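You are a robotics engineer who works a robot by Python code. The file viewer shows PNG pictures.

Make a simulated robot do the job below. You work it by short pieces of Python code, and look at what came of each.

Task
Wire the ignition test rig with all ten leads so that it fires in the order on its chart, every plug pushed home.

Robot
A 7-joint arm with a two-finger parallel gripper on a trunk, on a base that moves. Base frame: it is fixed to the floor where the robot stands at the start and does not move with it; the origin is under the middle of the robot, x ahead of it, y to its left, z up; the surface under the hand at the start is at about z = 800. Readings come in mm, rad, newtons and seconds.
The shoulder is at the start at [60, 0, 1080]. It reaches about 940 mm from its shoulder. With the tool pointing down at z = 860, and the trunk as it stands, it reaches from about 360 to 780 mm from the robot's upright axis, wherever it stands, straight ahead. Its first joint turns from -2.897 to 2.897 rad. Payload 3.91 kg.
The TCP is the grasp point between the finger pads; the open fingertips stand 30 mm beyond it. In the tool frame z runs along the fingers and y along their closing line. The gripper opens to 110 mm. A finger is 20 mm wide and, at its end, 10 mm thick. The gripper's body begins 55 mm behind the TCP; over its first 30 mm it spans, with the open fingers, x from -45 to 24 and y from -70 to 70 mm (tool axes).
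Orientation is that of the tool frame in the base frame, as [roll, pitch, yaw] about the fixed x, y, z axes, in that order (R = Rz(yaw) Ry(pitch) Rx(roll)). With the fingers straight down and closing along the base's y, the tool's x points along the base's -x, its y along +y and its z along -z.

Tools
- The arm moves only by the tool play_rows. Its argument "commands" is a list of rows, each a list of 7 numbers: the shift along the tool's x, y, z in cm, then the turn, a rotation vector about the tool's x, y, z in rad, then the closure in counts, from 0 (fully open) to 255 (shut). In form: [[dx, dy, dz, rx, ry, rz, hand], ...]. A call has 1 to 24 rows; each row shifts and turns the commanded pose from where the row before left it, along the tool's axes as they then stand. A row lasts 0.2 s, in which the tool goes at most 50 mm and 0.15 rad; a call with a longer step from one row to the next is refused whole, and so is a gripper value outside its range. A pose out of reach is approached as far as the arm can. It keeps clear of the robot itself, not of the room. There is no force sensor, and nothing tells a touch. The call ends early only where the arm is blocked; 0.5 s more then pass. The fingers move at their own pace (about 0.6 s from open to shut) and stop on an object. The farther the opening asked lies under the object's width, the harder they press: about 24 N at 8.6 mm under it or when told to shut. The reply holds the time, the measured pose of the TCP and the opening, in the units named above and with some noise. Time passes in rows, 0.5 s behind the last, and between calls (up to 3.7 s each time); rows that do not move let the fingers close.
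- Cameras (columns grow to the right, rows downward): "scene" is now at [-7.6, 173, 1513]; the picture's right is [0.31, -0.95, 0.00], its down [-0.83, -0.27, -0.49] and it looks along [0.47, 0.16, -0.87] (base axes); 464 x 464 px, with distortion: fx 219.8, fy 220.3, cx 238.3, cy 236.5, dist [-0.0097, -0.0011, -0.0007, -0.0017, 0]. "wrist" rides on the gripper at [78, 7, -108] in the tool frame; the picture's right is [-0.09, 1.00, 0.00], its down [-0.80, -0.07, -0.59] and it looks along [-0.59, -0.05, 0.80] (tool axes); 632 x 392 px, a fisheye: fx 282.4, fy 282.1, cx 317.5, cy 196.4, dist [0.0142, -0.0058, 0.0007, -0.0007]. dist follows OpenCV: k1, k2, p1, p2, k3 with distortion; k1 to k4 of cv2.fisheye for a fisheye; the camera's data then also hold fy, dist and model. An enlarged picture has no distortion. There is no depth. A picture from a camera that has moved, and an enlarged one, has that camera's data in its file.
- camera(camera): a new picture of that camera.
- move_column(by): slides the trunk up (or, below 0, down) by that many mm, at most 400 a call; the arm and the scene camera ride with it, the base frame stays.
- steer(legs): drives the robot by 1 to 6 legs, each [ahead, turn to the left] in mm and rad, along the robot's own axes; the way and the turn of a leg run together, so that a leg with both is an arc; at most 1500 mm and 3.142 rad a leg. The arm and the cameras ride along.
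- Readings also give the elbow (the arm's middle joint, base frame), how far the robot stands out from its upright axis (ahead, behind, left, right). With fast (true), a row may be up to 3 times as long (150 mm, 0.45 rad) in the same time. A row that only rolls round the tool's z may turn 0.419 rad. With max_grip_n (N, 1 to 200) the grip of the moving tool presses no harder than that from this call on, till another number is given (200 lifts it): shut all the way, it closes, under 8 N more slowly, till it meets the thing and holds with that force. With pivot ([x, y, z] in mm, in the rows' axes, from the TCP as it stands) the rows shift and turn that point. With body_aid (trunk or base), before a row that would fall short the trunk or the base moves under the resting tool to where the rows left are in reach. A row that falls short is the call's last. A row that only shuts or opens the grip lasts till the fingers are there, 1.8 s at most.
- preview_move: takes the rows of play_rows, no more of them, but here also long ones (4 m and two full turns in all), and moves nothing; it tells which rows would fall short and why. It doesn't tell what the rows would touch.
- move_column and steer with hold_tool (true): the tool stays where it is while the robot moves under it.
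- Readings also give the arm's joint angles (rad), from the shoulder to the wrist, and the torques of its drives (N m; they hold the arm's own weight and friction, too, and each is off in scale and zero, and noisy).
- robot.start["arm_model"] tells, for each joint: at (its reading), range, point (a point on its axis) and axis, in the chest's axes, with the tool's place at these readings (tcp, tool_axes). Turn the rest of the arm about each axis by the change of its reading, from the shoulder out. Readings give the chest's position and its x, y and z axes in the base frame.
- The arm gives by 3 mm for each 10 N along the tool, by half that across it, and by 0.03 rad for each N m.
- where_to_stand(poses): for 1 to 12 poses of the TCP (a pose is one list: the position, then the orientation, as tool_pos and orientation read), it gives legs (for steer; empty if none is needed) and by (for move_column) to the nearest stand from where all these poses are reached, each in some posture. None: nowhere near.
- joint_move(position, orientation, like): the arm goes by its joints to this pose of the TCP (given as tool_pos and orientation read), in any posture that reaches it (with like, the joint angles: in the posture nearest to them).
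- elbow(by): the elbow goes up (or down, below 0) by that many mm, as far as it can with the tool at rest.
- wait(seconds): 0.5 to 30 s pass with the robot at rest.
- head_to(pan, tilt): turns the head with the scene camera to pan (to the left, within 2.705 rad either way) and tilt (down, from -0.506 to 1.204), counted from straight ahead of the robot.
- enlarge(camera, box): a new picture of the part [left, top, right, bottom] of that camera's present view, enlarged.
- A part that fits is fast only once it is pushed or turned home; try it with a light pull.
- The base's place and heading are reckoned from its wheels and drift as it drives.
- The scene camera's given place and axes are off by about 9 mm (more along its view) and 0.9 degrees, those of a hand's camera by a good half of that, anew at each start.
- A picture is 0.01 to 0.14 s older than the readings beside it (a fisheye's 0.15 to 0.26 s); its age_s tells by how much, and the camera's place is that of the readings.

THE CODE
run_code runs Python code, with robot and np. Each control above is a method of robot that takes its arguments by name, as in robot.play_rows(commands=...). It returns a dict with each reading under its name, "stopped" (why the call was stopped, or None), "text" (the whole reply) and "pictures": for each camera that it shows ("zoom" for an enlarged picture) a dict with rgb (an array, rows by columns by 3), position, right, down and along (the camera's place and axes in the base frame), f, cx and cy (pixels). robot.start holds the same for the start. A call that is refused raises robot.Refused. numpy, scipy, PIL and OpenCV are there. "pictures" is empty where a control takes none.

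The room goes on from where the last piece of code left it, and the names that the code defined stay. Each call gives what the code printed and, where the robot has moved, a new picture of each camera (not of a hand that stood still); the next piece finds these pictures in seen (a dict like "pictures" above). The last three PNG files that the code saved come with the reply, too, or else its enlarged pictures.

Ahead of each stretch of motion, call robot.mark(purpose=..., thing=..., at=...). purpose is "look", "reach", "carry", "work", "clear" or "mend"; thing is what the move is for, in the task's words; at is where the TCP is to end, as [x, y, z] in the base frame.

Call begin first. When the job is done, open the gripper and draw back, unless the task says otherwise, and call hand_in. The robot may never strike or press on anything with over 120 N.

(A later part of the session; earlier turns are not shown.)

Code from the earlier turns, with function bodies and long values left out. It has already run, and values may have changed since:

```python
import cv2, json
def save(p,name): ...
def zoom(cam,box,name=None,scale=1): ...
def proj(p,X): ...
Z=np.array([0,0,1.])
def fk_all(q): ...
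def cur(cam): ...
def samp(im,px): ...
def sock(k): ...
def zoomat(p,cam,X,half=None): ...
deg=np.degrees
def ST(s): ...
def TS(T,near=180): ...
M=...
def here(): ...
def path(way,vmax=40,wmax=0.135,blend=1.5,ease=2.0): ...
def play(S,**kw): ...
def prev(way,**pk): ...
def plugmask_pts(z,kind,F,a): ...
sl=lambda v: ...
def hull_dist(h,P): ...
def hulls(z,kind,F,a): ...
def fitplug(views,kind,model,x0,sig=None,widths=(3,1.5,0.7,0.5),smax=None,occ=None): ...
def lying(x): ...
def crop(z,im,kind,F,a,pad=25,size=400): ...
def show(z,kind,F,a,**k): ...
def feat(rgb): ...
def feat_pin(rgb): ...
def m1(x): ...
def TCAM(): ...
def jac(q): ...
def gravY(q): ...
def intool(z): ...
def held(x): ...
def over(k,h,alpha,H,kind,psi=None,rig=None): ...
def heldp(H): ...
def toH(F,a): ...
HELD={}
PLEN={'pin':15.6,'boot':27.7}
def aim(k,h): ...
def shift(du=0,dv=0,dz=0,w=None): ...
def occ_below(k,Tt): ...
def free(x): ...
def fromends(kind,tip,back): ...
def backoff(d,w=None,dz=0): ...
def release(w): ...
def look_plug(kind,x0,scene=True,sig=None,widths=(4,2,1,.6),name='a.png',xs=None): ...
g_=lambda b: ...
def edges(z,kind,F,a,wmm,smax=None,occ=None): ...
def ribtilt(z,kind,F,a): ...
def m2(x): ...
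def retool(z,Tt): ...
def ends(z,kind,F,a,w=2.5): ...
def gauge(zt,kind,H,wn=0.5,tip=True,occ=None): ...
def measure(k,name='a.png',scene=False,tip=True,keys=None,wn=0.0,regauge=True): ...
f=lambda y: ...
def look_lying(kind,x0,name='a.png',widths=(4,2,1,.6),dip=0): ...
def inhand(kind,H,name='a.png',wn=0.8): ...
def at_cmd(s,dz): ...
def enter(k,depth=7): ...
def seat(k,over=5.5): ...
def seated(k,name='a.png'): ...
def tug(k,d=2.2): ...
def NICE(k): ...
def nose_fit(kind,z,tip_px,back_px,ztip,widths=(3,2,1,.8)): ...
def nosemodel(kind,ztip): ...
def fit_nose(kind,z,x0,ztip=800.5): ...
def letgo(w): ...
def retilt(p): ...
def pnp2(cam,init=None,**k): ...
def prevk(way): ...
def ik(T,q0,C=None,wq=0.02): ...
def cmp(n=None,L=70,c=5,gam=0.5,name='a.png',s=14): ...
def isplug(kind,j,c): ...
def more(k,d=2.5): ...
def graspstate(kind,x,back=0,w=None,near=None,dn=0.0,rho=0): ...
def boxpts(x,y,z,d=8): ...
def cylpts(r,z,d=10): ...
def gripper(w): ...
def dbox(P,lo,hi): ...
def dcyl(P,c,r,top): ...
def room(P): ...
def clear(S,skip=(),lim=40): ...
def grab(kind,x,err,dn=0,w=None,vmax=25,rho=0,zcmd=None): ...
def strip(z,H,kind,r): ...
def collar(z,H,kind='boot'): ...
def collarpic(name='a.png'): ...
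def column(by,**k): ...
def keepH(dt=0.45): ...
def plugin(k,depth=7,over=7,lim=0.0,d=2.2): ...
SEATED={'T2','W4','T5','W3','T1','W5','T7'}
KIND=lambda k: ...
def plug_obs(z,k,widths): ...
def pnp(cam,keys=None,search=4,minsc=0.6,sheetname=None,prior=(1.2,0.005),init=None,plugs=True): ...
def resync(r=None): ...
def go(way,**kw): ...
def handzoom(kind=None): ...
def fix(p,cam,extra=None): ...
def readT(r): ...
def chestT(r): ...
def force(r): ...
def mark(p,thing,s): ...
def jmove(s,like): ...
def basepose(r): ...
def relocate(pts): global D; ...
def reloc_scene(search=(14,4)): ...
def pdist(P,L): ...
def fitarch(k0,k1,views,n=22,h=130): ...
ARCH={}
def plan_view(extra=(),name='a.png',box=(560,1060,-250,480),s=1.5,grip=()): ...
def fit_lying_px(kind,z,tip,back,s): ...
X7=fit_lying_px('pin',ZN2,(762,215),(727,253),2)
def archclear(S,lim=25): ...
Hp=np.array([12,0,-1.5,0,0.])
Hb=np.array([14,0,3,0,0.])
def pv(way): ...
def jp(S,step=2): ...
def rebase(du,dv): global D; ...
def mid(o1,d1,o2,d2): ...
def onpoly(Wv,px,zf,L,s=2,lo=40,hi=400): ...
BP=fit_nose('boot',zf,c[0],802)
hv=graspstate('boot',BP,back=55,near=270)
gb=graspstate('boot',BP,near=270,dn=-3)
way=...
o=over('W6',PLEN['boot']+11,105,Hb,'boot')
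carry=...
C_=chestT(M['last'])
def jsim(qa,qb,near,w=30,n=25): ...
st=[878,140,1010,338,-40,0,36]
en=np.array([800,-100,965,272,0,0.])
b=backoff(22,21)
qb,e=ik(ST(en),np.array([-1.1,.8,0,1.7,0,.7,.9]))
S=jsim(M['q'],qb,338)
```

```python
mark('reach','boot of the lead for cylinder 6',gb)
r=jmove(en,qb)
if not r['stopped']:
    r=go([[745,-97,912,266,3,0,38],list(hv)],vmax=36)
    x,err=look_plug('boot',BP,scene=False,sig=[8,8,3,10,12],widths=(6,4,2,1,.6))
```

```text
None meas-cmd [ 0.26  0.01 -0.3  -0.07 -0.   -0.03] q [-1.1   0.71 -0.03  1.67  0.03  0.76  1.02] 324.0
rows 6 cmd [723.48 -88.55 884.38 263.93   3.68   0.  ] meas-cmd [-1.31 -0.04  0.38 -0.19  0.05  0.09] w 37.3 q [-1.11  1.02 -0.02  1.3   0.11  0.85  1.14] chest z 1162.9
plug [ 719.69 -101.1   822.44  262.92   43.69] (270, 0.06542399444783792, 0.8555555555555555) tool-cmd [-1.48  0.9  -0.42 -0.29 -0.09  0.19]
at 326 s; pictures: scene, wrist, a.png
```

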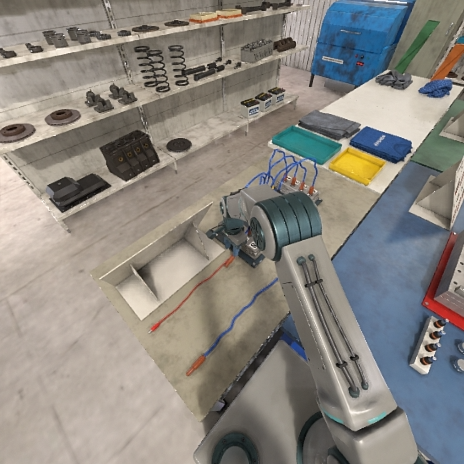

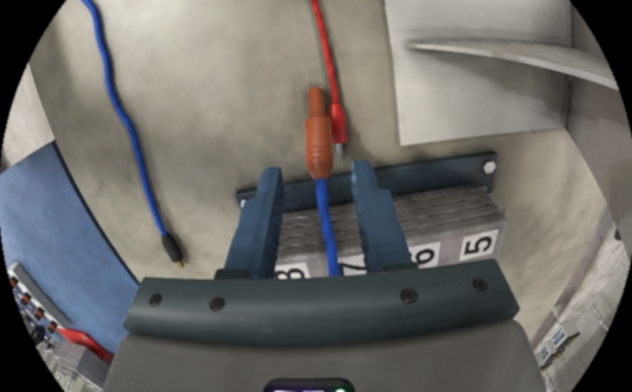

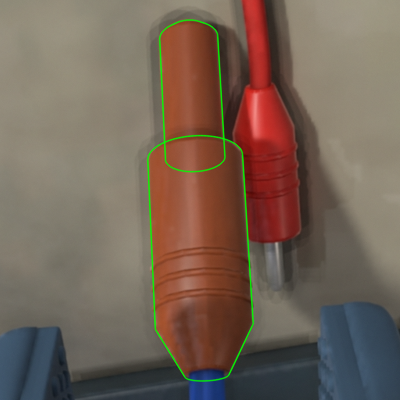

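```python
Wv,xs=pnp2('wrist');ZR1=fix(zoom('wrist',[309,95,369,165],'b.png'),'wrist',xs)
r=grab('boot',x,err*[.8,.8,1,0,0,0],dn=-3,w=32)
inhand('boot',[14,0,3,0,0],wn=0.6)
print(ribtilt(HELD['zt0'],'boot',*held(HELD['H'])))
o=over('W6',PLEN['boot']+11,105,HELD['H'],'boot');o[:3]+=[0.5,2,1.5]
carry=[[728,-85,900,266,-5],[745,-25,1060,275,-30],[722,45,1150,280,-45],[655,45,1135,283,-45],[654,30,1020,285,-45],list(o)]
S=path(carry);S[:,6]=18;ARCH.pop(('Gf','x'));clear(S,lim=40);archclear(S,lim=45);jp(S,2);prev(carry)
```

```text
pnp wrist [] med 0.00 max 0.00 slack [0. 0. 0.] [0. 0. 0.]
rows 6 cmd [722.37 -89.72 830.35 262.92   1.31   0.  ] meas-cmd [-0.36 -1.36  0.06 -0.09  0.17  0.03] w 18.2 q [-1.14  1.11 -0.05  1.29  0.1   0.75  1.18] chest z 1162.9
F [ 1.18 -0.37  0.74]
in hand [15.37 -0.11  2.02 -0.63 -0.48] tip n 1.72 left [0. 0.] (0.15090223871361882, 0.5992779783393501)
(np.float64(0.0), 0.72)
clearances {'body-chart': (3, 14), 'fingers-plugs': (21, 17), 'wrist-chart': (26, 16)}
arches {'fingers-T1': (19, 15), 'fingers-T6': (24, 17), 'body-T6': (28, 17)}
0 [723. -89. 840. 263.   0.] [-1.15  1.09 -0.06  1.31  0.09  0.75  1.18] 0.0
2 [729. -81. 907. 266.  -6.] [-1.23  0.94 -0.14  1.4   0.01  0.76  1.21] 0.0
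4 [737. -54. 982. 271. -18.] [-1.34  0.81 -0.27  1.47 -0.13  0.75  1.25] 0.0
6 [ 742.  -24. 1056.  275.  -29.] [-1.44  0.71 -0.4   1.53 -0.29  0.72  1.28] 0.0
8 [ 729.   22. 1120.  278.  -40.] [-1.48  0.69 -0.5   1.47 -0.42  0.69  1.28] 0.0
10 [ 682.   45. 1140.  282.  -45.] [-1.45  0.78 -0.5   1.29 -0.44  0.7   1.24] 0.0
12 [ 655.   38. 1084.  284.  -45.] [-1.46  0.89 -0.49  1.25 -0.44  0.64  1.28] 0.0
14 [ 655.   32. 1008.  285.  -45.] [-1.49  1.   -0.53  1.31 -0.45  0.5   1.38] 0.0
16 [658.  39. 941. 285. -44.] [-1.49  1.11 -0.55  1.3  -0.45  0.41  1.45] 0.0
17 [659.  40. 931. 285. -44.] [-1.48  1.13 -0.55  1.29 -0.44  0.4   1.46] 0.0
18 every row is in reach
at 328 s; pictures: scene, wrist, b.png, a.png
```

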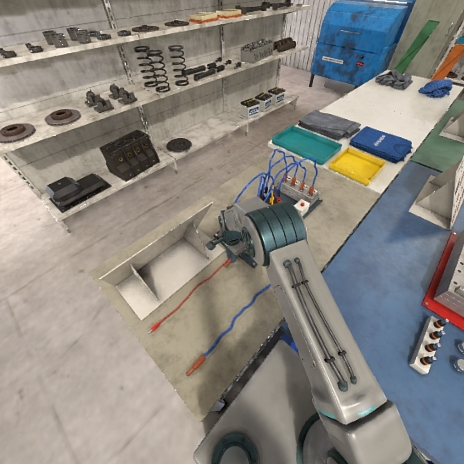

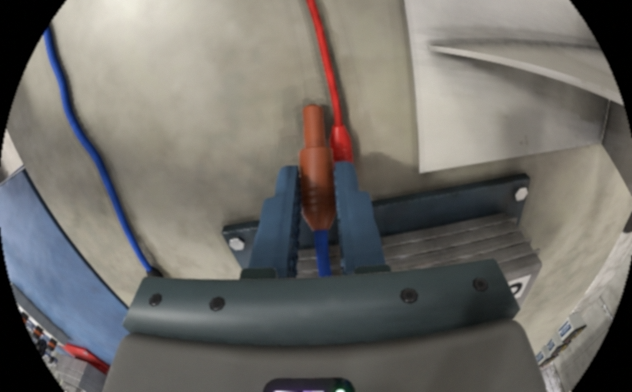

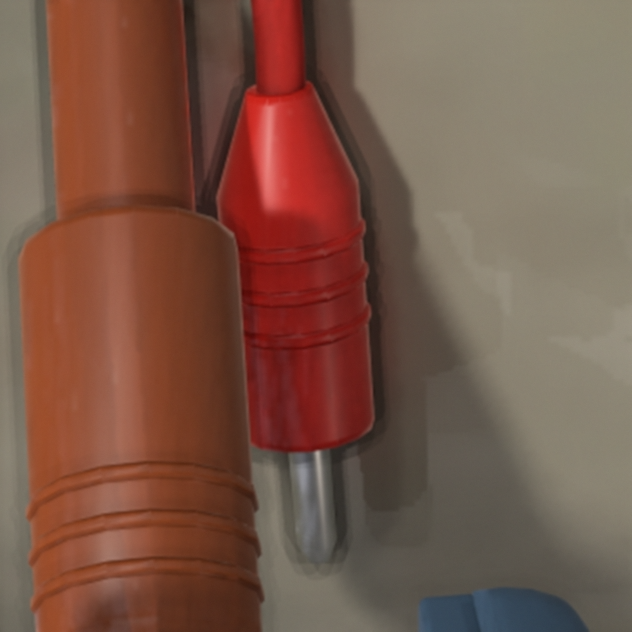

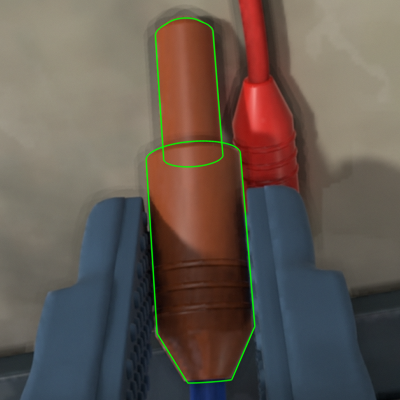

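```python
for al in(110,115,120):
  for dv in(0,8):
    o=over('W6',PLEN['boot']+11,al,HELD['H'],'boot');o[:3]+=[0.5,2,1.5]
    carry=[[728,-85,900,266,-5],[742,-30,1030,278,-28],[715,22,1085,o[3]-5,-44],[664,o[1]+dv,1070,o[3],o[4]],[o[0]+2,o[1]+dv,990,o[3],o[4]],list(o)]
    S=path(carry,vmax=20);S[:,6]=18;print(al,dv);clear(S,lim=40);archclear(S,lim=45)
  clear([np.r_[o,28]-[0,0,39,0,0,0,0]]);archclear([np.r_[o,28]-[0,0,39,0,0,0,0]])
```

```text
110 0
clearances {'fingers-table': (36, 0), 'body-chart': (16, 22), 'fingers-plugs': (19, 25), 'wrist-chart': (36, 24)}
arches {'fingers-T6': (22, 25), 'fingers-T1': (20, 22), 'body-T6': (23, 25)}
110 8
clearances {'fingers-table': (36, 0), 'body-chart': (17, 23), 'fingers-plugs': (19, 25), 'wrist-chart': (36, 24)}
arches {'fingers-T6': (22, 25), 'fingers-T1': (18, 21), 'body-T6': (23, 25)}
clearances {'fingers-bankR': (14, 0), 'fingers-towers': (10, 0), 'fingers-plugs': (8, 0), 'body-plugs': (29, 0)}
arches {'fingers-T6': (14, 0), 'body-T6': (20, 0)}
115 0
clearances {'fingers-table': (36, 0), 'body-chart': (22, 21), 'fingers-plugs': (17, 25)}
arches {'fingers-T6': (20, 25), 'fingers-T1': (21, 22), 'body-T6': (18, 25)}
115 8
clearances {'fingers-table': (36, 0), 'body-chart': (24, 22), 'fingers-plugs': (17, 24)}
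arches {'fingers-T6': (20, 25), 'fingers-T1': (18, 21), 'body-T6': (18, 25)}
clearances {'fingers-bankR': (14, 0), 'fingers-towers': (10, 0), 'fingers-plugs': (7, 0), 'body-plugs': (26, 0)}
arches {'fingers-T6': (12, 0), 'body-T6': (15, 0)}
120 0
clearances {'fingers-table': (36, 0), 'body-chart': (27, 22), 'fingers-plugs': (15, 25)}
arches {'fingers-T6': (18, 25), 'fingers-T1': (22, 22), 'body-T6': (13, 25)}
120 8
clearances {'fingers-table': (36, 0), 'body-chart': (30, 22), 'fingers-plugs': (15, 25)}
arches {'fingers-T6': (18, 25), 'fingers-T1': (19, 21), 'body-T6': (13, 25)}
clearances {'fingers-bankR': (14, 0), 'fingers-towers': (10, 0), 'fingers-plugs': (4, 0), 'body-plugs': (23, 0)}
arches {'fingers-T6': (10, 0), 'body-T6': (11, 0)}
at 328 s; pictures: none, as the robot has not moved
```

```python
o=over('W6',PLEN['boot']+11,115,HELD['H'],'boot');o[:3]+=[0.5,2,1.5]
carry=[[728,-85,900,266,-5],[745,-30,1030,278,-28],[720,25,1100,o[3]-5,-44],[664,o[1]+8,1085,o[3],o[4]]]
mark('carry','boot of the lead for cylinder 6 over the arch of lead 7 to socket 6',o)
r=go(carry,vmax=36);print(force(r))
zc=zoom('scene',[205,135,325,265],'c.png',2)
```

```text
rows 13 cmd [ 664.     47.86 1085.    295.    -44.37    0.  ] meas-cmd [ 0.08 -0.62  1.05 -0.19  0.02 -0.19] w 18.2 q [-1.39  0.8  -0.43  1.39 -0.46  0.44  1.11] chest z 1162.9
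[ 2.83 -2.16  1.45]
at 331 s; pictures: scene, wrist, c.png
```

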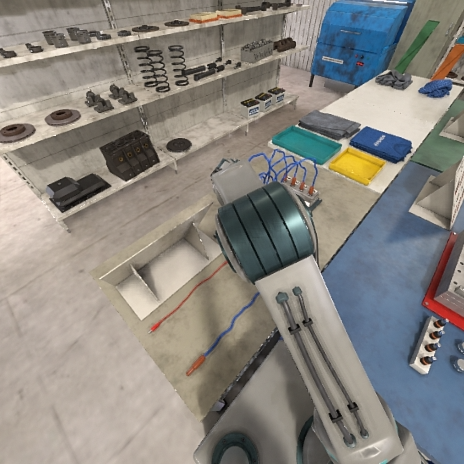

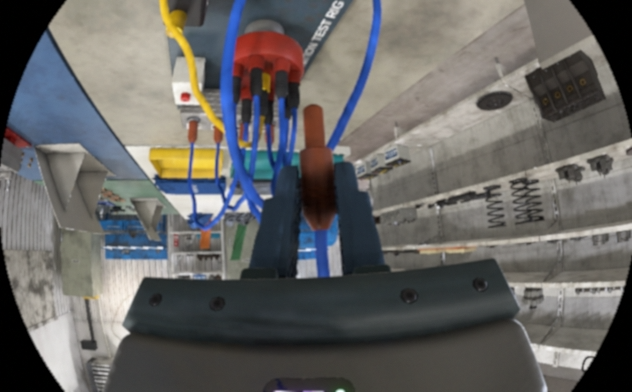

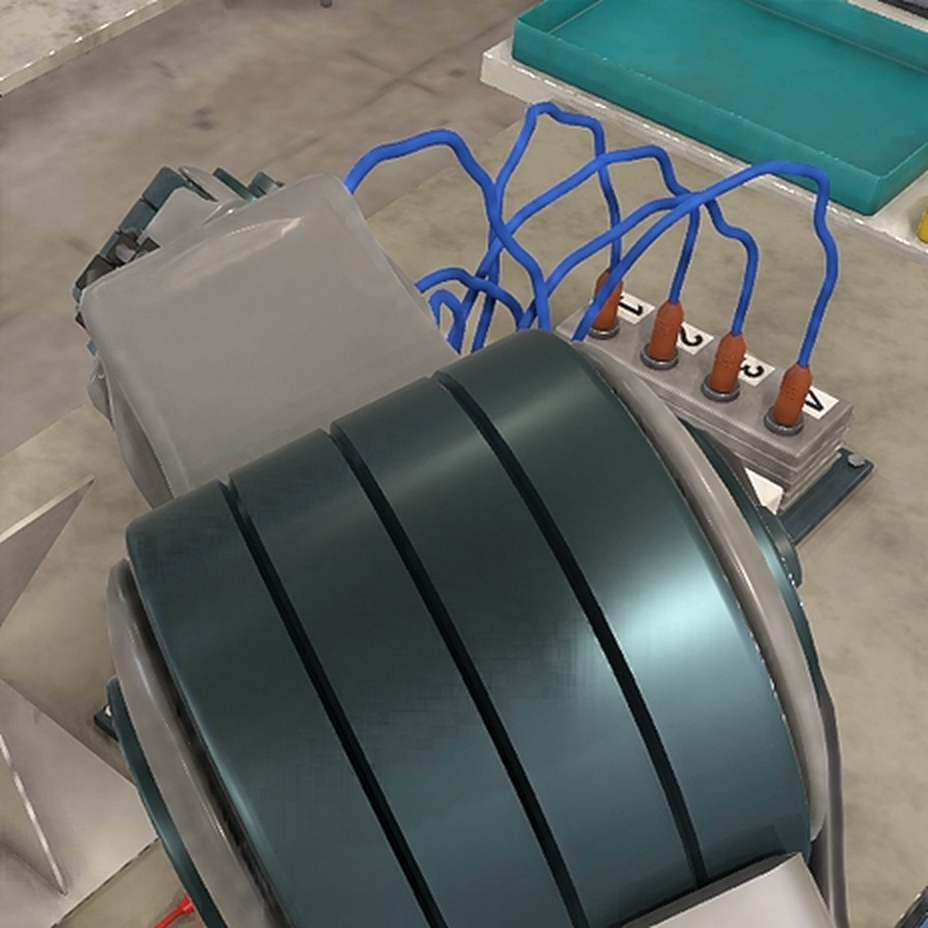

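```python
r=go([[o[0]+2,o[1]+6,990,o[3],o[4]],list(o)],vmax=30)
HELD.pop('slack',None)
off=measure('W6',scene=False,wn=0.3);cmp(L=90,c=6,s=11,name='b.png')
```

```text
rows 8 cmd [658.6   39.86 931.07 295.   -44.37  -0.48] meas-cmd [-0.6  -0.54 -0.26 -0.23  0.14 -0.07] w 18.2 q [-1.48  1.1  -0.56  1.4  -0.42  0.21  1.31] chest z 1162.9
pnp wrist ['t2', 't4', 't5', 'w5', 'W6', 'w7', 'w4', 'W8', 'V12', 'CY', 'CP'] med 0.15 max 0.74 slack [-0.34 -1.04  0.94] [ 2.32  0.84 -2.53]
in hand [15.36 -0.12  2.22 -0.34 -0.08] tip n 2.05 left [-0.01  0.  ] (0.11784886293208494, 0.684)
tool-cmd [-0.57 -0.74 -2.   -0.16  0.19  0.  ] 
tip-sock [-0.04  0.75 10.52] face-sock [ 0.04  1.04 38.16] lean deg [-0.16 -0.6 ] F [ 1.07 -0.47  0.64]
at 333 s; pictures: scene, wrist, a.png, b.png
```

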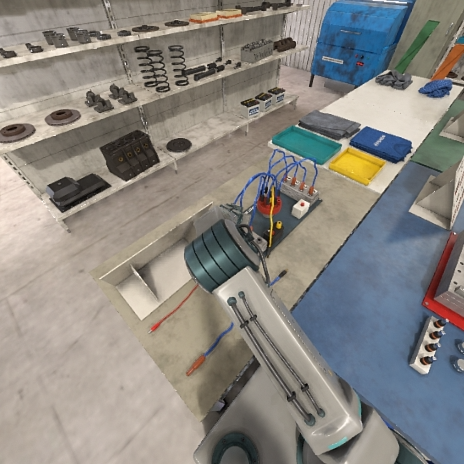

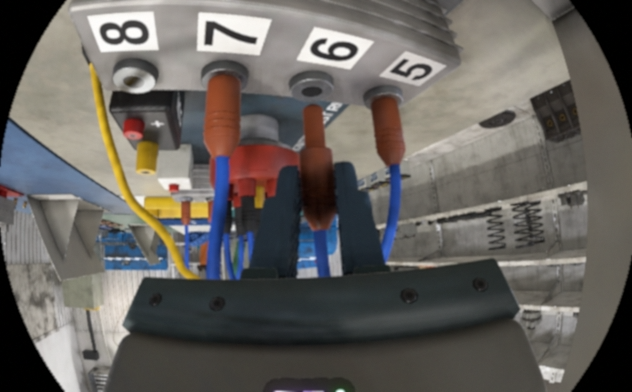

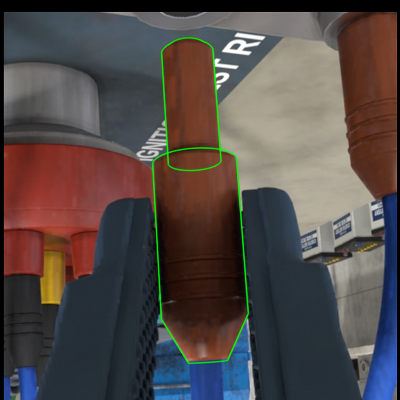

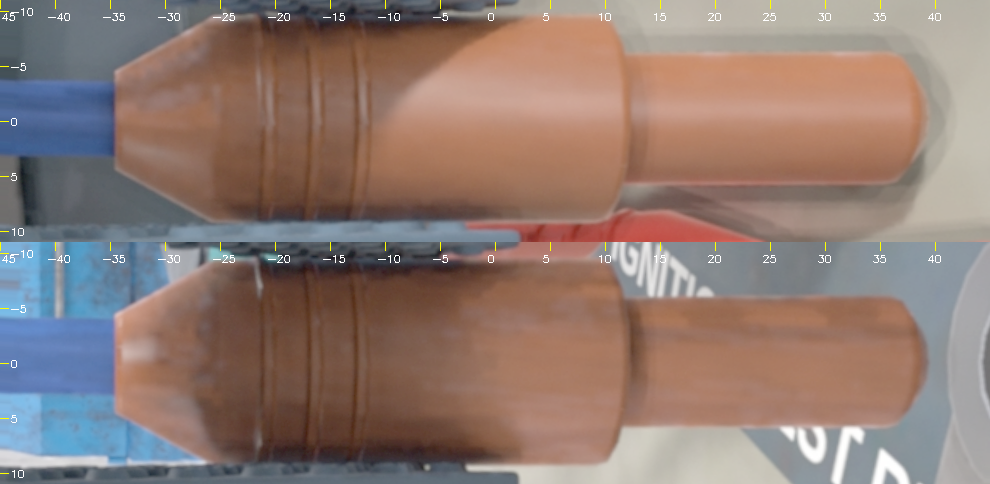

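```python
if enter('W6',9):
    print('gap',seat('W6',10.5))
else: print('did not enter');measure('W6',regauge=False)
```

```text
rows 6 cmd [658.51  38.65 911.56 295.   -44.85  -0.08] meas-cmd [ 0.17 -0.74  1.94 -0.26 -0.19 -0.27] w 18.2 q [-1.51  1.15 -0.6   1.39 -0.41  0.17  1.34] chest z 1162.9
pnp wrist ['t2', 't4', 't5', 'w5', 'w3', 'w7', 'w4', 'W8', 'CY', 'CP'] med 0.24 max 0.39 slack [ 0.67  1.64 -1.85] [ 5.13 -1.23 -5.47]
tool-cmd [-0.09 -1.3   0.37 -0.07  0.15 -0.09] 
tip-sock [ 0.41 -0.56 -6.64] face-sock [ 0.46 -0.56 21.  ] lean deg [-0.1 -0. ] F [-2.23  0.57  1.48]
rows 7 cmd [658.51  38.65 882.43 295.   -44.85  -0.08] meas-cmd [-1.14 -0.53 10.17 -0.15 -0.99 -0.3 ] w 18.2 q [-1.52  1.2  -0.63  1.37 -0.39  0.15  1.37] chest z 1163.0
slip -0.02
pnp wrist ['t2', 'w5', 'w7', 'W8', 'CY', 'CP'] med 0.13 max 0.32 slack [-0.43 -0.7  -1.18] [ 3.65  0.68 -4.61]
tool-cmd [ 0.04 -1.99  8.3  -0.12 -0.71 -0.13] 
tip-sock [  0.23  -0.68 -27.85] face-sock [ 0.47 -1.05 -0.22] lean deg [-0.5   0.76] F [ 2.16 -2.22 19.22]
gap -0.21963582423711614
at 336 s; pictures: scene, wrist, a.png
```

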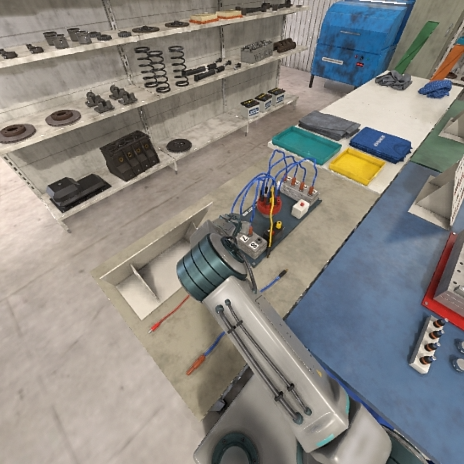

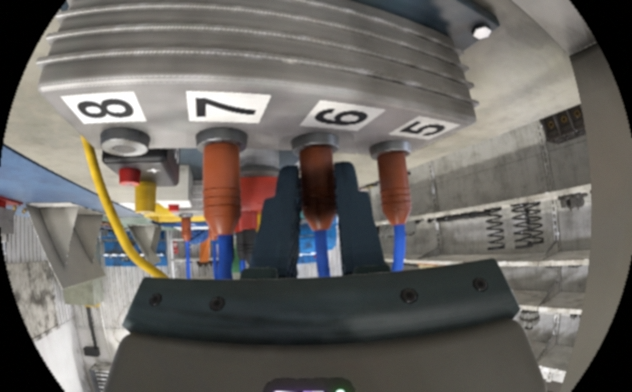

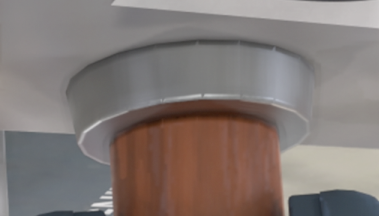

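```python
print('gap after pull',tug('W6',5.5))
ims=[]
for bx in([190,118,254,166],[286,120,350,168],[360,126,424,174]):
    zz=zoom('wrist',bx);ims.append(cv2.resize((255*(zz['rgb']/255.)**0.7).astype(np.uint8),(420,420),interpolation=cv2.INTER_AREA))
save(np.hstack(ims),'b.png')
```

```text
rows 2 cmd [658.51  38.65 898.23 295.   -44.85  -0.08] meas-cmd [-1.09 -0.79 -5.38 -0.33  0.22 -0.02] w 18.2 q [-1.51  1.18 -0.6   1.38 -0.4   0.17  1.35] chest z 1162.8
slip 0.01
pnp wrist ['t2', 'w5', 'w7', 'W8', 'CY', 'CP'] med 0.08 max 0.29 slack [-1.08 -3.65 -0.18] [-11.12  -0.13  -3.54]
tool-cmd [-0.12 -2.03 -7.4  -0.23 -0.39  0.02] 
tip-sock [  0.27  -0.89 -27.75] face-sock [ 0.38 -1.15 -0.12] lean deg [-0.23  0.54] F [-0.23 -2.36 -6.8 ]
gap after pull -0.11714735730163284
at 336 s; pictures: scene, wrist, a.png, b.png
```

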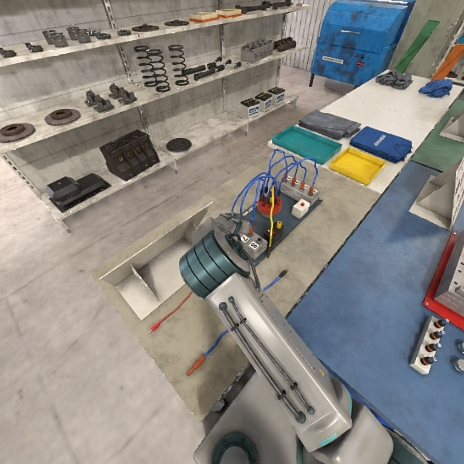

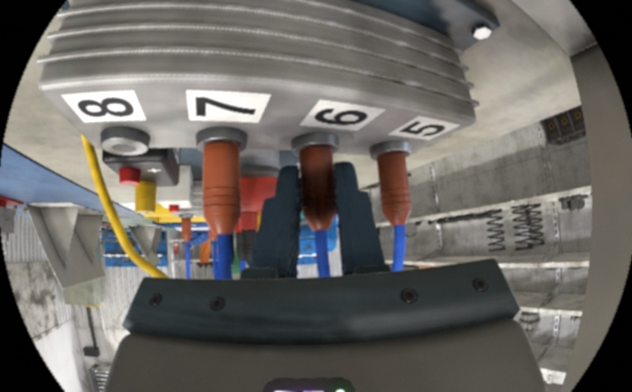

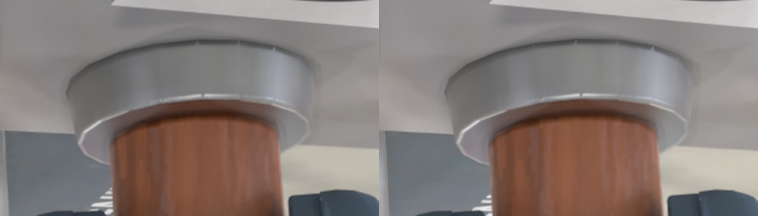

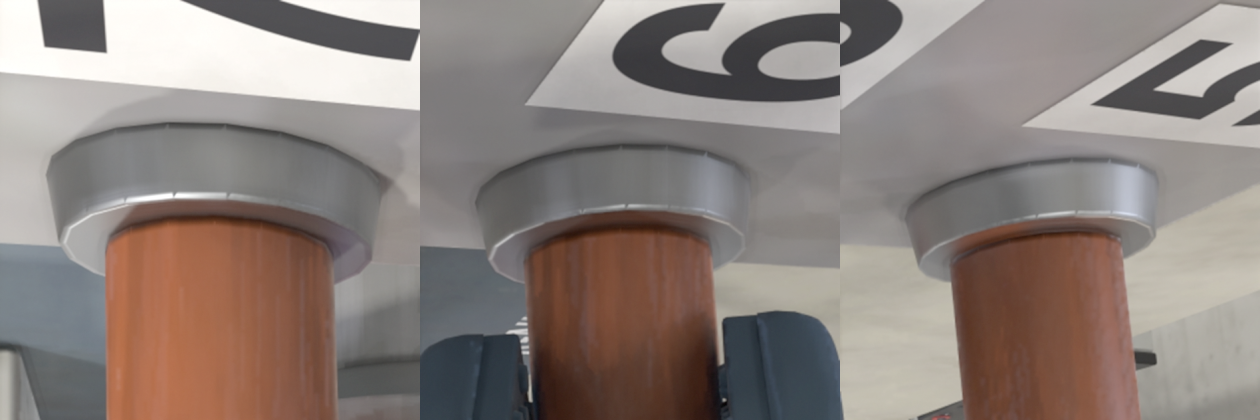

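```python
SEATED.add('W6')
Wv=fix(cur('wrist'),'wrist',HELD['slack']);ims=[]
def sideview(k,Wv,cam,slack,L=(-10,52),hw=16,s=14,half=58):
    X=sock(k);z=fix(zoomat(Wv,cam,X+18*Z,half),cam,slack);v=z['position']-X;v[2]=0;v/=np.linalg.norm(v);e=np.cross(Z,v)
    a=np.arange(L[1],L[0],-1/s);b=np.arange(-hw,hw,1/s);P=X+a[:,None,None]*Z+b[None,:,None]*e
    im=samp(z['rgb'].astype(np.float32),proj(z,P.reshape(-1,3))).reshape(len(a),len(b),3);im=(255*(np.clip(im,0,255)/255.)**0.7).astype(np.uint8).copy()
    for h in range(-5,51,5): y=int(round((L[1]-h)*s));cv2.line(im,(0,y),(14,y),(255,255,0),1);cv2.putText(im,str(h),(16,y+4),0,0.4,(255,255,0),1)
    print(k,'elev deg',deg(np.arctan2((z['position']-X)[2],np.linalg.norm((z['position']-X)[:2]))));return im,z
for k in['W7','W6','W5']:
    im,z=sideview(k,Wv,'wrist',HELD['slack']);ims.append(im)
    print(k,'joint offset',ends(z,'boot',sock(k),-Z)[1])
save(np.hstack(ims),'a.png')
zz=zoom('wrist',[372,138,412,168]);save((255*(zz['rgb']/255.)**0.7).astype(np.uint8),'b.png')
```

```text
W7 elev deg 18.743261763308432
W7 joint offset 0.3169654774665648
W6 elev deg 17.463994937934526
W6 joint offset 0.42513765096662504
W5 elev deg 15.022982501047109
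W5 joint offset 0.37304632186887743
at 336 s; pictures: a.png, b.png
```

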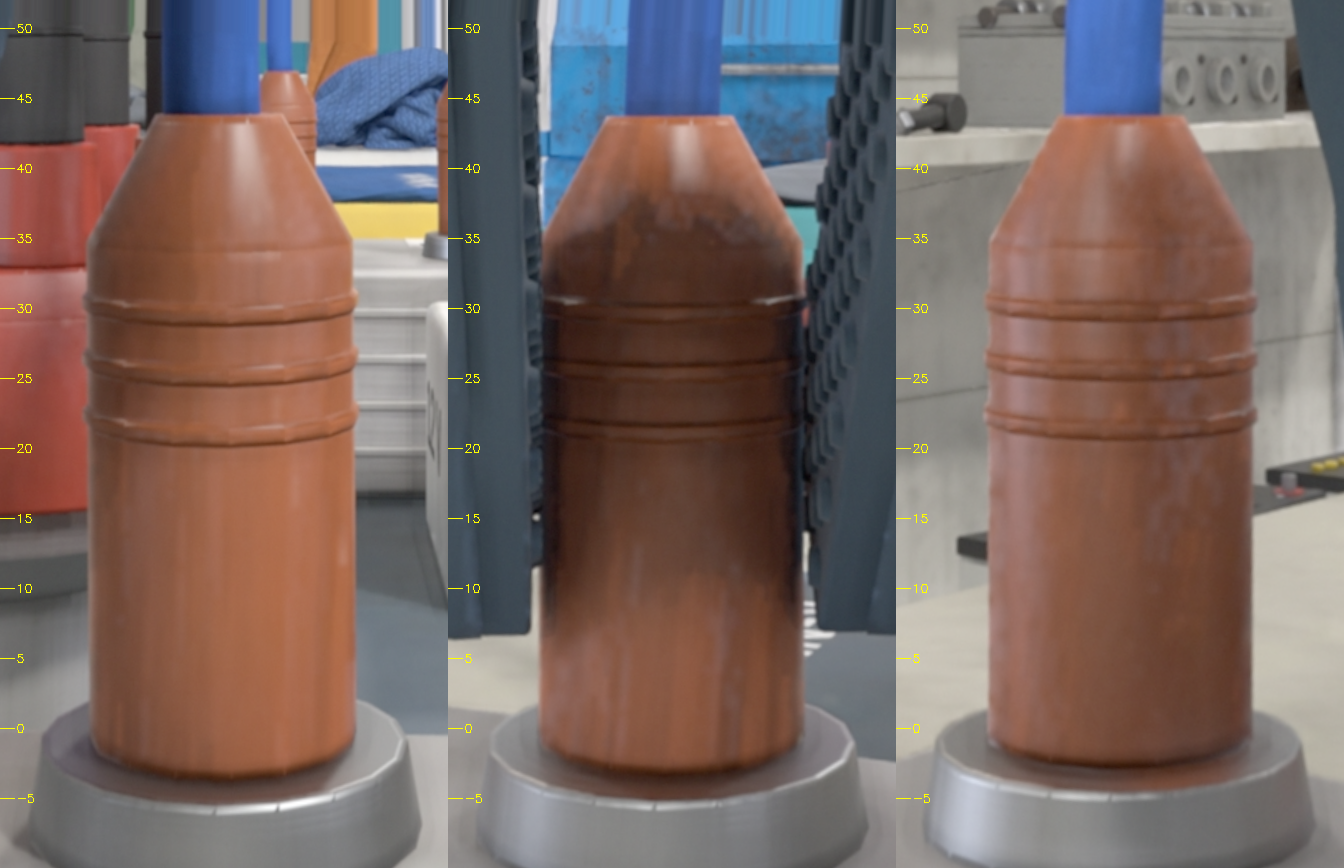

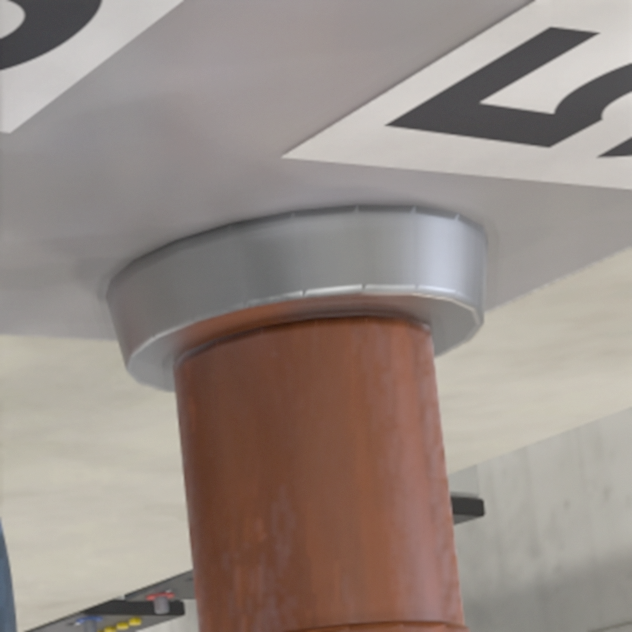

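```python
t_=np.linspace(0,np.pi,22);A_=np.array([699,220,950.]);B_=np.array([659,36,920.])
ARCH[('T4','W6')]=A_+(B_-A_)*((1-np.cos(t_))/2)[:,None]+155*np.sin(t_)[:,None]*Z
X7b=X7+[-2.5,1,1,0,0]
g=graspstate('pin',X7b,near=450,dn=1.5);hov=g.copy();hov[2]=868
way=[list(backoff(60,28)),[760,-60,975,312,-28,0,30],[870,-30,950,395,20,0,32],list(hov)]
S=path(way,wmax=.145);clear(S,lim=35);archclear(S,lim=45);jp(S,3)
o3=over('T3',24.5,168,Hp,'pin')
carry=[[914,13,850,448,40],[880,30,945,430,2],[835,140,985,390,-34],[770,238,960,350,-45],list(o3)]
print(pv(way+[g]+carry)['text'])
```

```text
clearances {'fingers-bankR': (27, 0), 'fingers-towers': (22, 0), 'fingers-plugs': (0, 0)}
arches {'fingers-T1': (33, 0), 'fingers-T6': (20, 0), 'body-T6': (25, 0), 'fingers-T4': (4, 0)}
0 [661.  33. 905. 295. -45.] [-1.53  1.15 -0.61  1.41 -0.4   0.16  1.35] 0.0
3 [716. -29. 957. 303. -37.] [-1.48  0.83 -0.45  1.74 -0.5   0.12  1.17] 0.0
6 [773. -56. 972. 322. -22.] [-0.93  0.65  0.16  1.85 -0.51  0.3   0.6 ] 0.0
9 [801. -49. 966. 343. -10.] [-0.63  0.73  0.47  1.74 -0.46  0.6   0.07] 0.0
12 [828. -41. 960. 363.   2.] [-0.6   0.81  0.54  1.63 -0.53  0.88 -0.27] 0.0
15 [856. -34. 953. 384.  14.] [-0.65  0.84  0.52  1.6  -0.68  1.04 -0.51] 0.0
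18 [878. -21. 934. 405.  25.] [-0.73  0.85  0.46  1.69 -0.92  1.04 -0.65] 0.0
21 [896.  -3. 901. 427.  35.] [-0.81  0.86  0.35  1.86 -1.29  0.91 -0.62] 0.0
24 [912.  13. 871. 447.  44.] [-0.86  0.91  0.24  2.04 -1.85  0.87 -0.36] 0.0
25 [914.  14. 868. 449.  45.] [-0.86  0.91  0.23  2.06 -1.91  0.87 -0.33] 0.0
every row is in reach
at 336 s; pictures: scene, wrist
```

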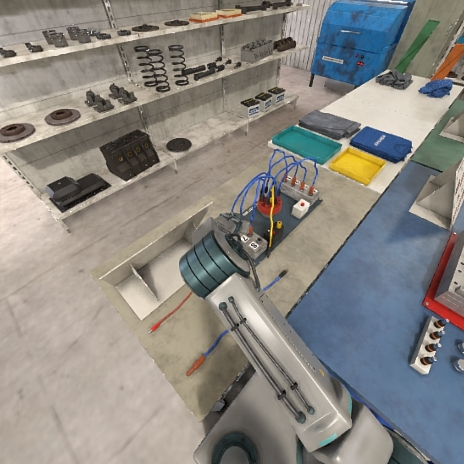

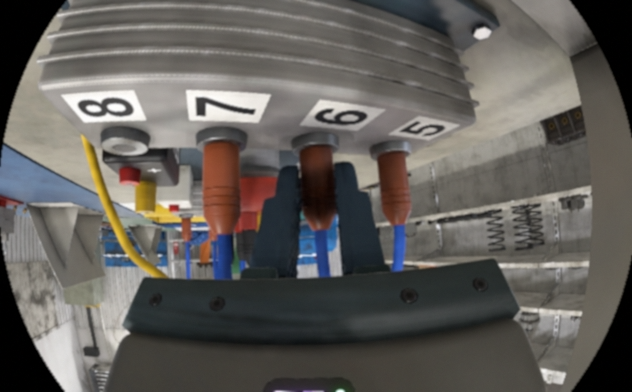

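```python
mark('clear','boot in socket 6',backoff(55))
HELD['d']=4.5;letgo(27)
way[0]=list(backoff(65,27))
mark('reach','pin plug of the blue lead for cylinder 8',g)
r=go(way,vmax=42,wmax=0.145)
x,err,Wv=look_lying('pin',X7b,widths=(4,2,1,.6))
zc=zoom('scene',[205,135,325,265],'c.png',2)
```

```text
rows 2 cmd [658.51  38.65 893.73 295.   -44.85  -0.08] meas-cmd [-0.75  1.44  0.67 -0.26 -0.19 -0.27] w 27.2 q [-1.51  1.19 -0.61  1.38 -0.39  0.16  1.35] chest z 1163.8
rows 26 cmd [913.7   14.46 868.   448.77  45.     0.  ] meas-cmd [ 1.28  1.51 -0.26  0.01 -0.14 -0.15] w 31.6 q [-0.84  0.92  0.25  2.05 -1.91  0.89 -0.34] chest z 1163.9
plug [915.38  28.03 805.69  87.02   0.  ] (145, 0.05982596649522571, 0.8413793103448276) [-0. -0.] tool-cmd [ 0.8   0.4  -0.63  0.06 -0.16 -0.1 ]
at 343 s; pictures: scene, wrist, a.png, c.png
```

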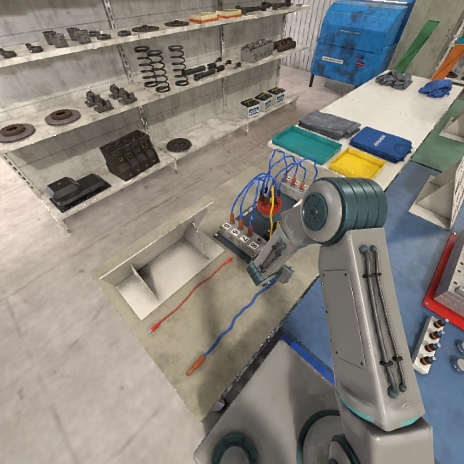

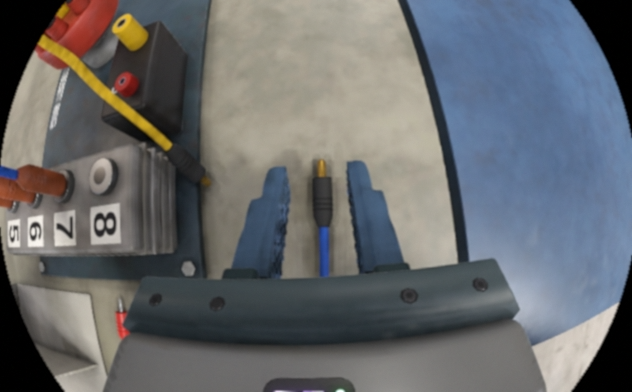

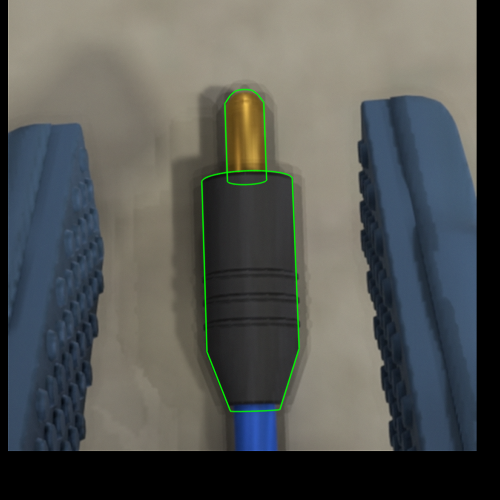

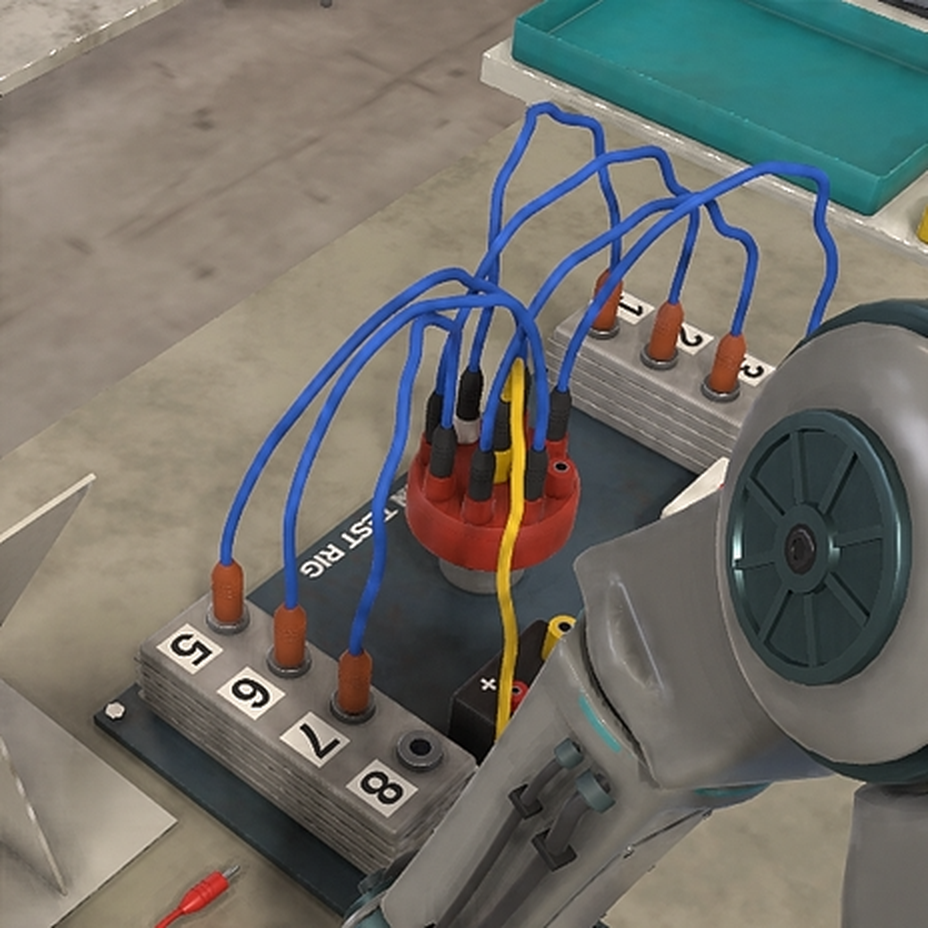

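```python
r=grab('pin',x,err,dn=1.6,w=26)
inhand('pin',[12,0,-1.5,0,0])
keepH()
o3=over('T3',24.5,166,HELD['H'],'pin');o3[:3]+=[1,1,0]
carry=[[914,14,850,446,40],[870,30,945,428,0],[825,140,985,390,-34],[762,238,960,348,-45],list(o3)]
S=path(carry);S[:,6]=14;clear(S,lim=25);archclear(S,lim=30);jp(S,2);prev(carry)
S=np.array([np.r_[o3,14],np.r_[o3,21]-[0,0,25,0,0,0,0]]);clear(S,lim=25);archclear(S)
```

```text
rows 6 cmd [913.95  15.65 807.92 447.02  45.     0.  ] meas-cmd [-0.45 -0.23  1.43 -0.14  0.44  0.02] w 14.0 q [-0.86  1.08  0.23  1.97 -1.96  0.93 -0.25] chest z 1163.9
F [ 0.61 -0.19  0.25]
in hand [11.96  0.01 -2.02 -0.19  1.76] tip n -2.07 left [0. 0.] (0.16535114100005932, 0.5163043478260869)
clearances {'fingers-table': (11, 0), 'fingers-plugs': (7, 22)}
arches {'fingers-T4': (9, 22), 'fingers-T2': (20, 22), 'body-Yf': (19, 22), 'fingers-Yf': (27, 22)}
0 [914.  15. 817. 447.  44.] [-0.85  1.05  0.24  1.98 -1.94  0.9  -0.28] 0.0
2 [907.  16. 864. 443.  34.] [-0.74  0.9   0.33  1.96 -1.65  0.76 -0.59] 0.0
4 [892.  22. 897. 437.  20.] [-0.53  0.88  0.54  1.82 -1.23  0.77 -1.02] 0.0
6 [877.  28. 930. 431.   6.] [-0.35  0.93  0.74  1.67 -0.92  0.89 -1.29] 0.0
8 [863.  48. 951. 422.  -5.] [-0.25  1.01  0.85  1.49 -0.73  1.01 -1.4 ] 0.0
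10 [849.  81. 963. 411. -16.] [-0.19  1.1   0.91  1.31 -0.59  1.07 -1.4 ] 0.0
12 [836. 113. 975. 399. -26.] [-0.14  1.18  0.96  1.18 -0.47  1.08 -1.37] 0.0
14 [821. 146. 982. 387. -34.] [-0.1   1.24  1.    1.11 -0.38  1.   -1.3 ] 0.0
16 [799. 180. 975. 373. -39.] [-0.11  1.26  0.97  1.09 -0.34  0.82 -1.14] 0.0
18 [777. 215. 966. 358. -42.] [-0.14  1.27  0.91  1.09 -0.31  0.61 -0.96] 0.0
20 [738. 243. 955. 347. -45.] [-0.25  1.31  0.82  0.98 -0.3   0.47 -0.81] 0.0
22 [702. 252. 947. 346. -46.] [-0.37  1.38  0.79  0.79 -0.3   0.51 -0.78] 0.0
23 every row is in reach
clearances {'fingers-plugs': (3, 1), 'fingers-cap': (22, 1), 'fingers-towers': (4, 1)}
arches {'fingers-T2': (20, 0), 'body-Yf': (10, 1), 'fingers-T4': (7, 1)}
at 345 s; pictures: scene, wrist, a.png
```

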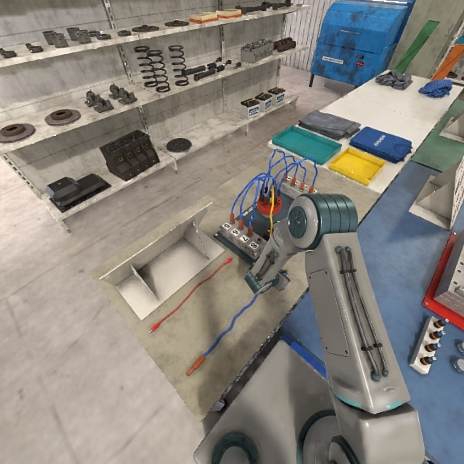

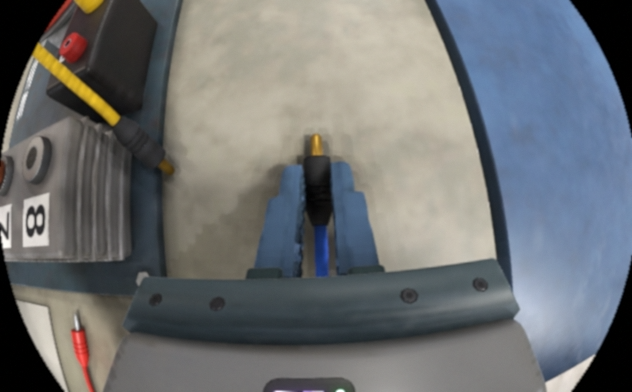

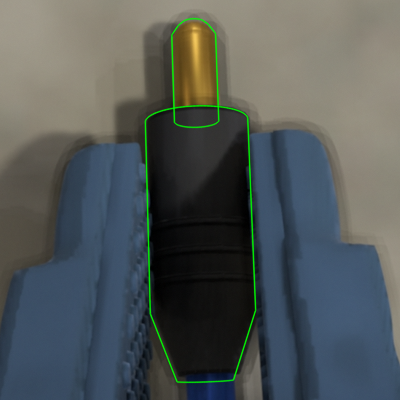

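```python
o3=over('T3',24.5,168,HELD['H'],'pin');o3[:3]+=[1.5,1,0]
carry=[[914,14,850,446,40],[865,30,945,428,0],[820,140,985,390,-34],[762,240,960,350,-45],list(o3)]
mark('carry','pin plug of the lead for cylinder 8 to its cap tower',o3)
r=go(carry,vmax=36,wmax=0.135)
HELD.pop('slack',None)
off=measure('T3',regauge=False);cmp(name='b.png')
zc=zoom('scene',[205,165,335,295],'c.png',2)
```

```text
rows 23 cmd [702.25 252.2  947.18 348.   -45.56   1.76] meas-cmd [ 0.09  0.07 -2.75  0.1  -0.07 -0.1 ] w 13.9 q [-0.39  1.38  0.74  0.74 -0.17  0.55 -0.9 ] chest z 1163.9
pnp wrist ['t2', 'T3', 't4', 't5', 'w1', 'w5', 'w2', 'w3', 'V12'] med 0.15 max 0.54 slack [-2.26  1.23 -0.66] [ 3.    1.88 -1.01]
tool-cmd [ 1.91  2.08 -2.92  0.32  0.17 -0.18] 
tip-sock [3.47 2.97 6.08] face-sock [ 3.44  3.03 21.58] lean deg [ 0.13 -0.21] F [ 1.11 -1.19 -0.1 ]
at 363 s; pictures: scene, wrist, a.png, b.png, c.png
```

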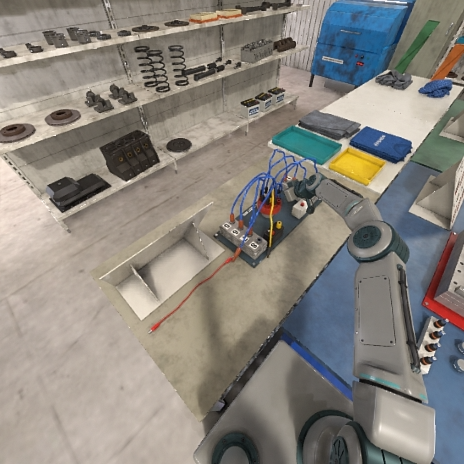

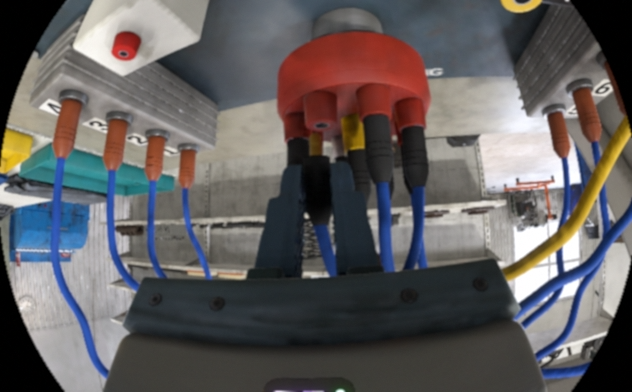

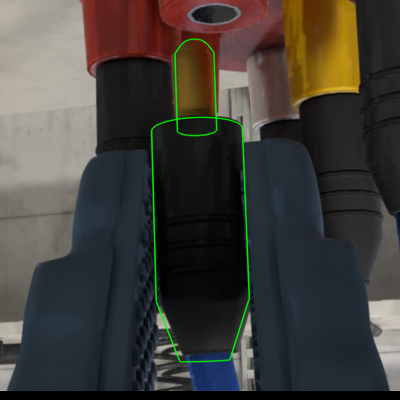

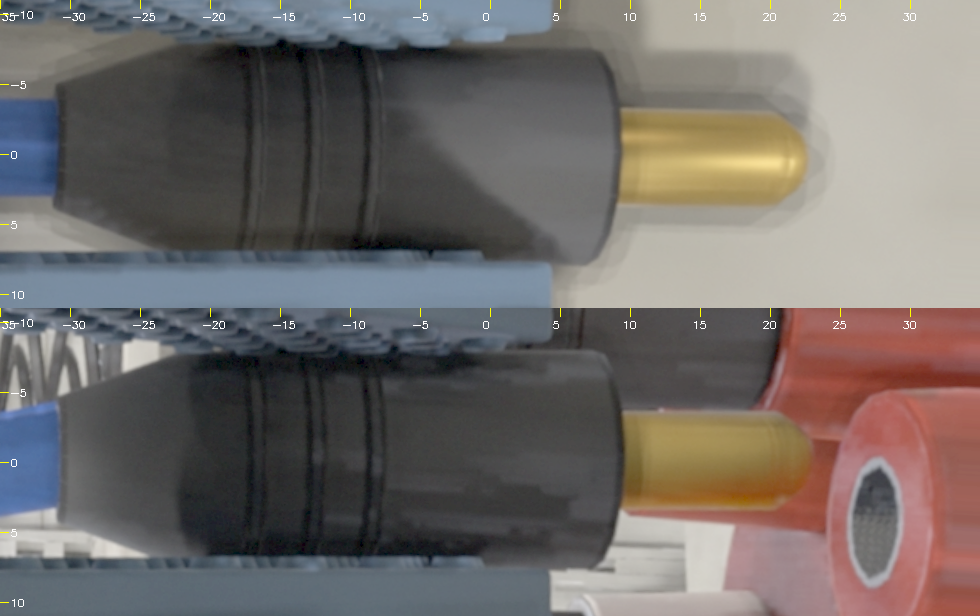

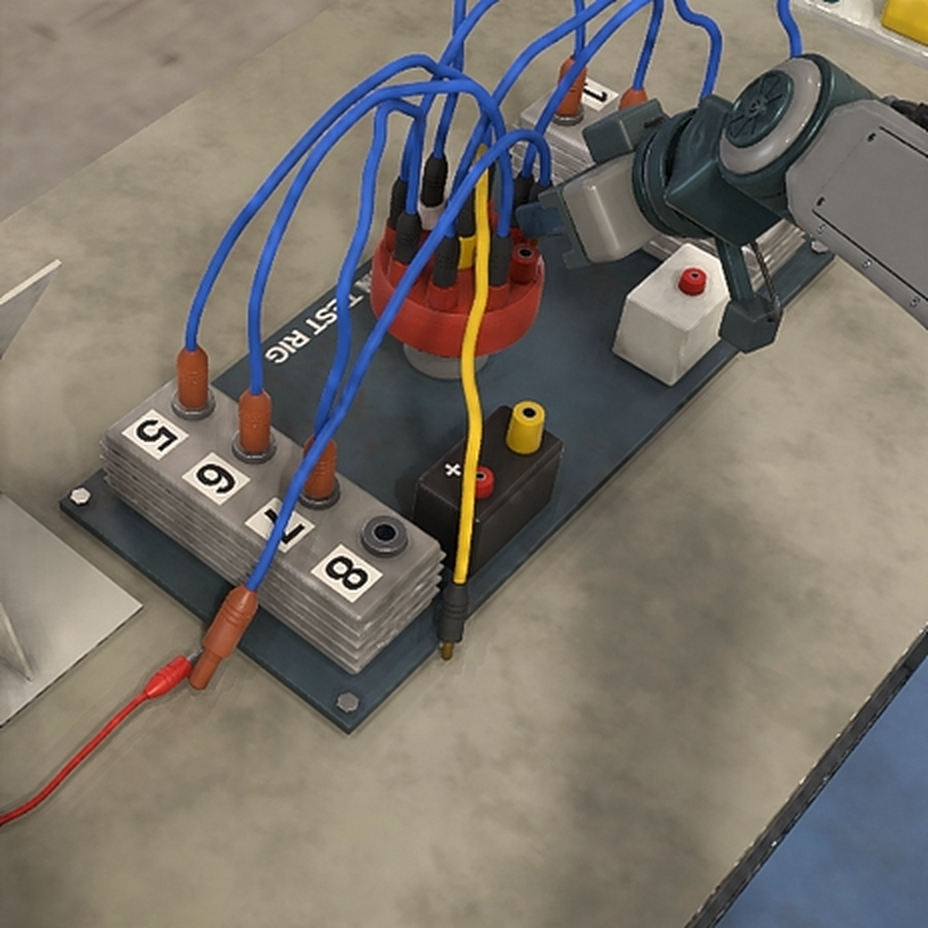

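```python
keepH(0.4);HELD['H'][4]=0.9;HELD['H'][1]=-0.22
off=measure('T3',regauge=False,name=None)
mark('work','push the plug into '+NICE('T3'),at_cmd(aim('T3',0),-15.5))
r=play(np.array([at_cmd(aim('T3',5.5),0),at_cmd(aim('T3',3.5),0),at_cmd(aim('T3',2.0),0)]))
off=measure('T3',regauge=False)
```

```text
pnp wrist ['t2', 'T3', 't4', 't5', 'w1', 'w2', 'w3', 'w7', 'w4', 'V12'] med 0.25 max 0.70 slack [-2.07  1.2  -0.48] [ 3.24  0.71 -0.99]
tool-cmd [ 1.75  2.11 -3.    0.26  0.19 -0.17] 
tip-sock [3.37 3.47 6.  ] face-sock [ 3.3   3.29 21.5 ] lean deg [0.24 0.66] F [ 1.11 -1.19 -0.1 ]
rows 3 cmd [699.   249.04 943.19 348.   -45.66   1.07] meas-cmd [ 0.66  0.86 -1.5   0.26 -0.13  0.15] w 13.9 q [-0.39  1.38  0.74  0.75 -0.17  0.55 -0.9 ] chest z 1163.9
pnp wrist ['t2', 'T3', 't4', 't5', 'w1', 'w5', 'w2', 'w3', 'w4', 'V12'] med 0.15 max 0.45 slack [-1.63 -1.22 -2.11] [ 5.31  1.26 -0.75]
tool-cmd [ 2.01  1.82 -1.9   0.33 -0.02  0.18] 
tip-sock [ 0.19 -0.11  3.11] face-sock [ 0.23 -0.22 18.61] lean deg [-0.13  0.39] F [ 1.33 -0.74  0.07]
at 395 s; pictures: scene, wrist, a.png
```

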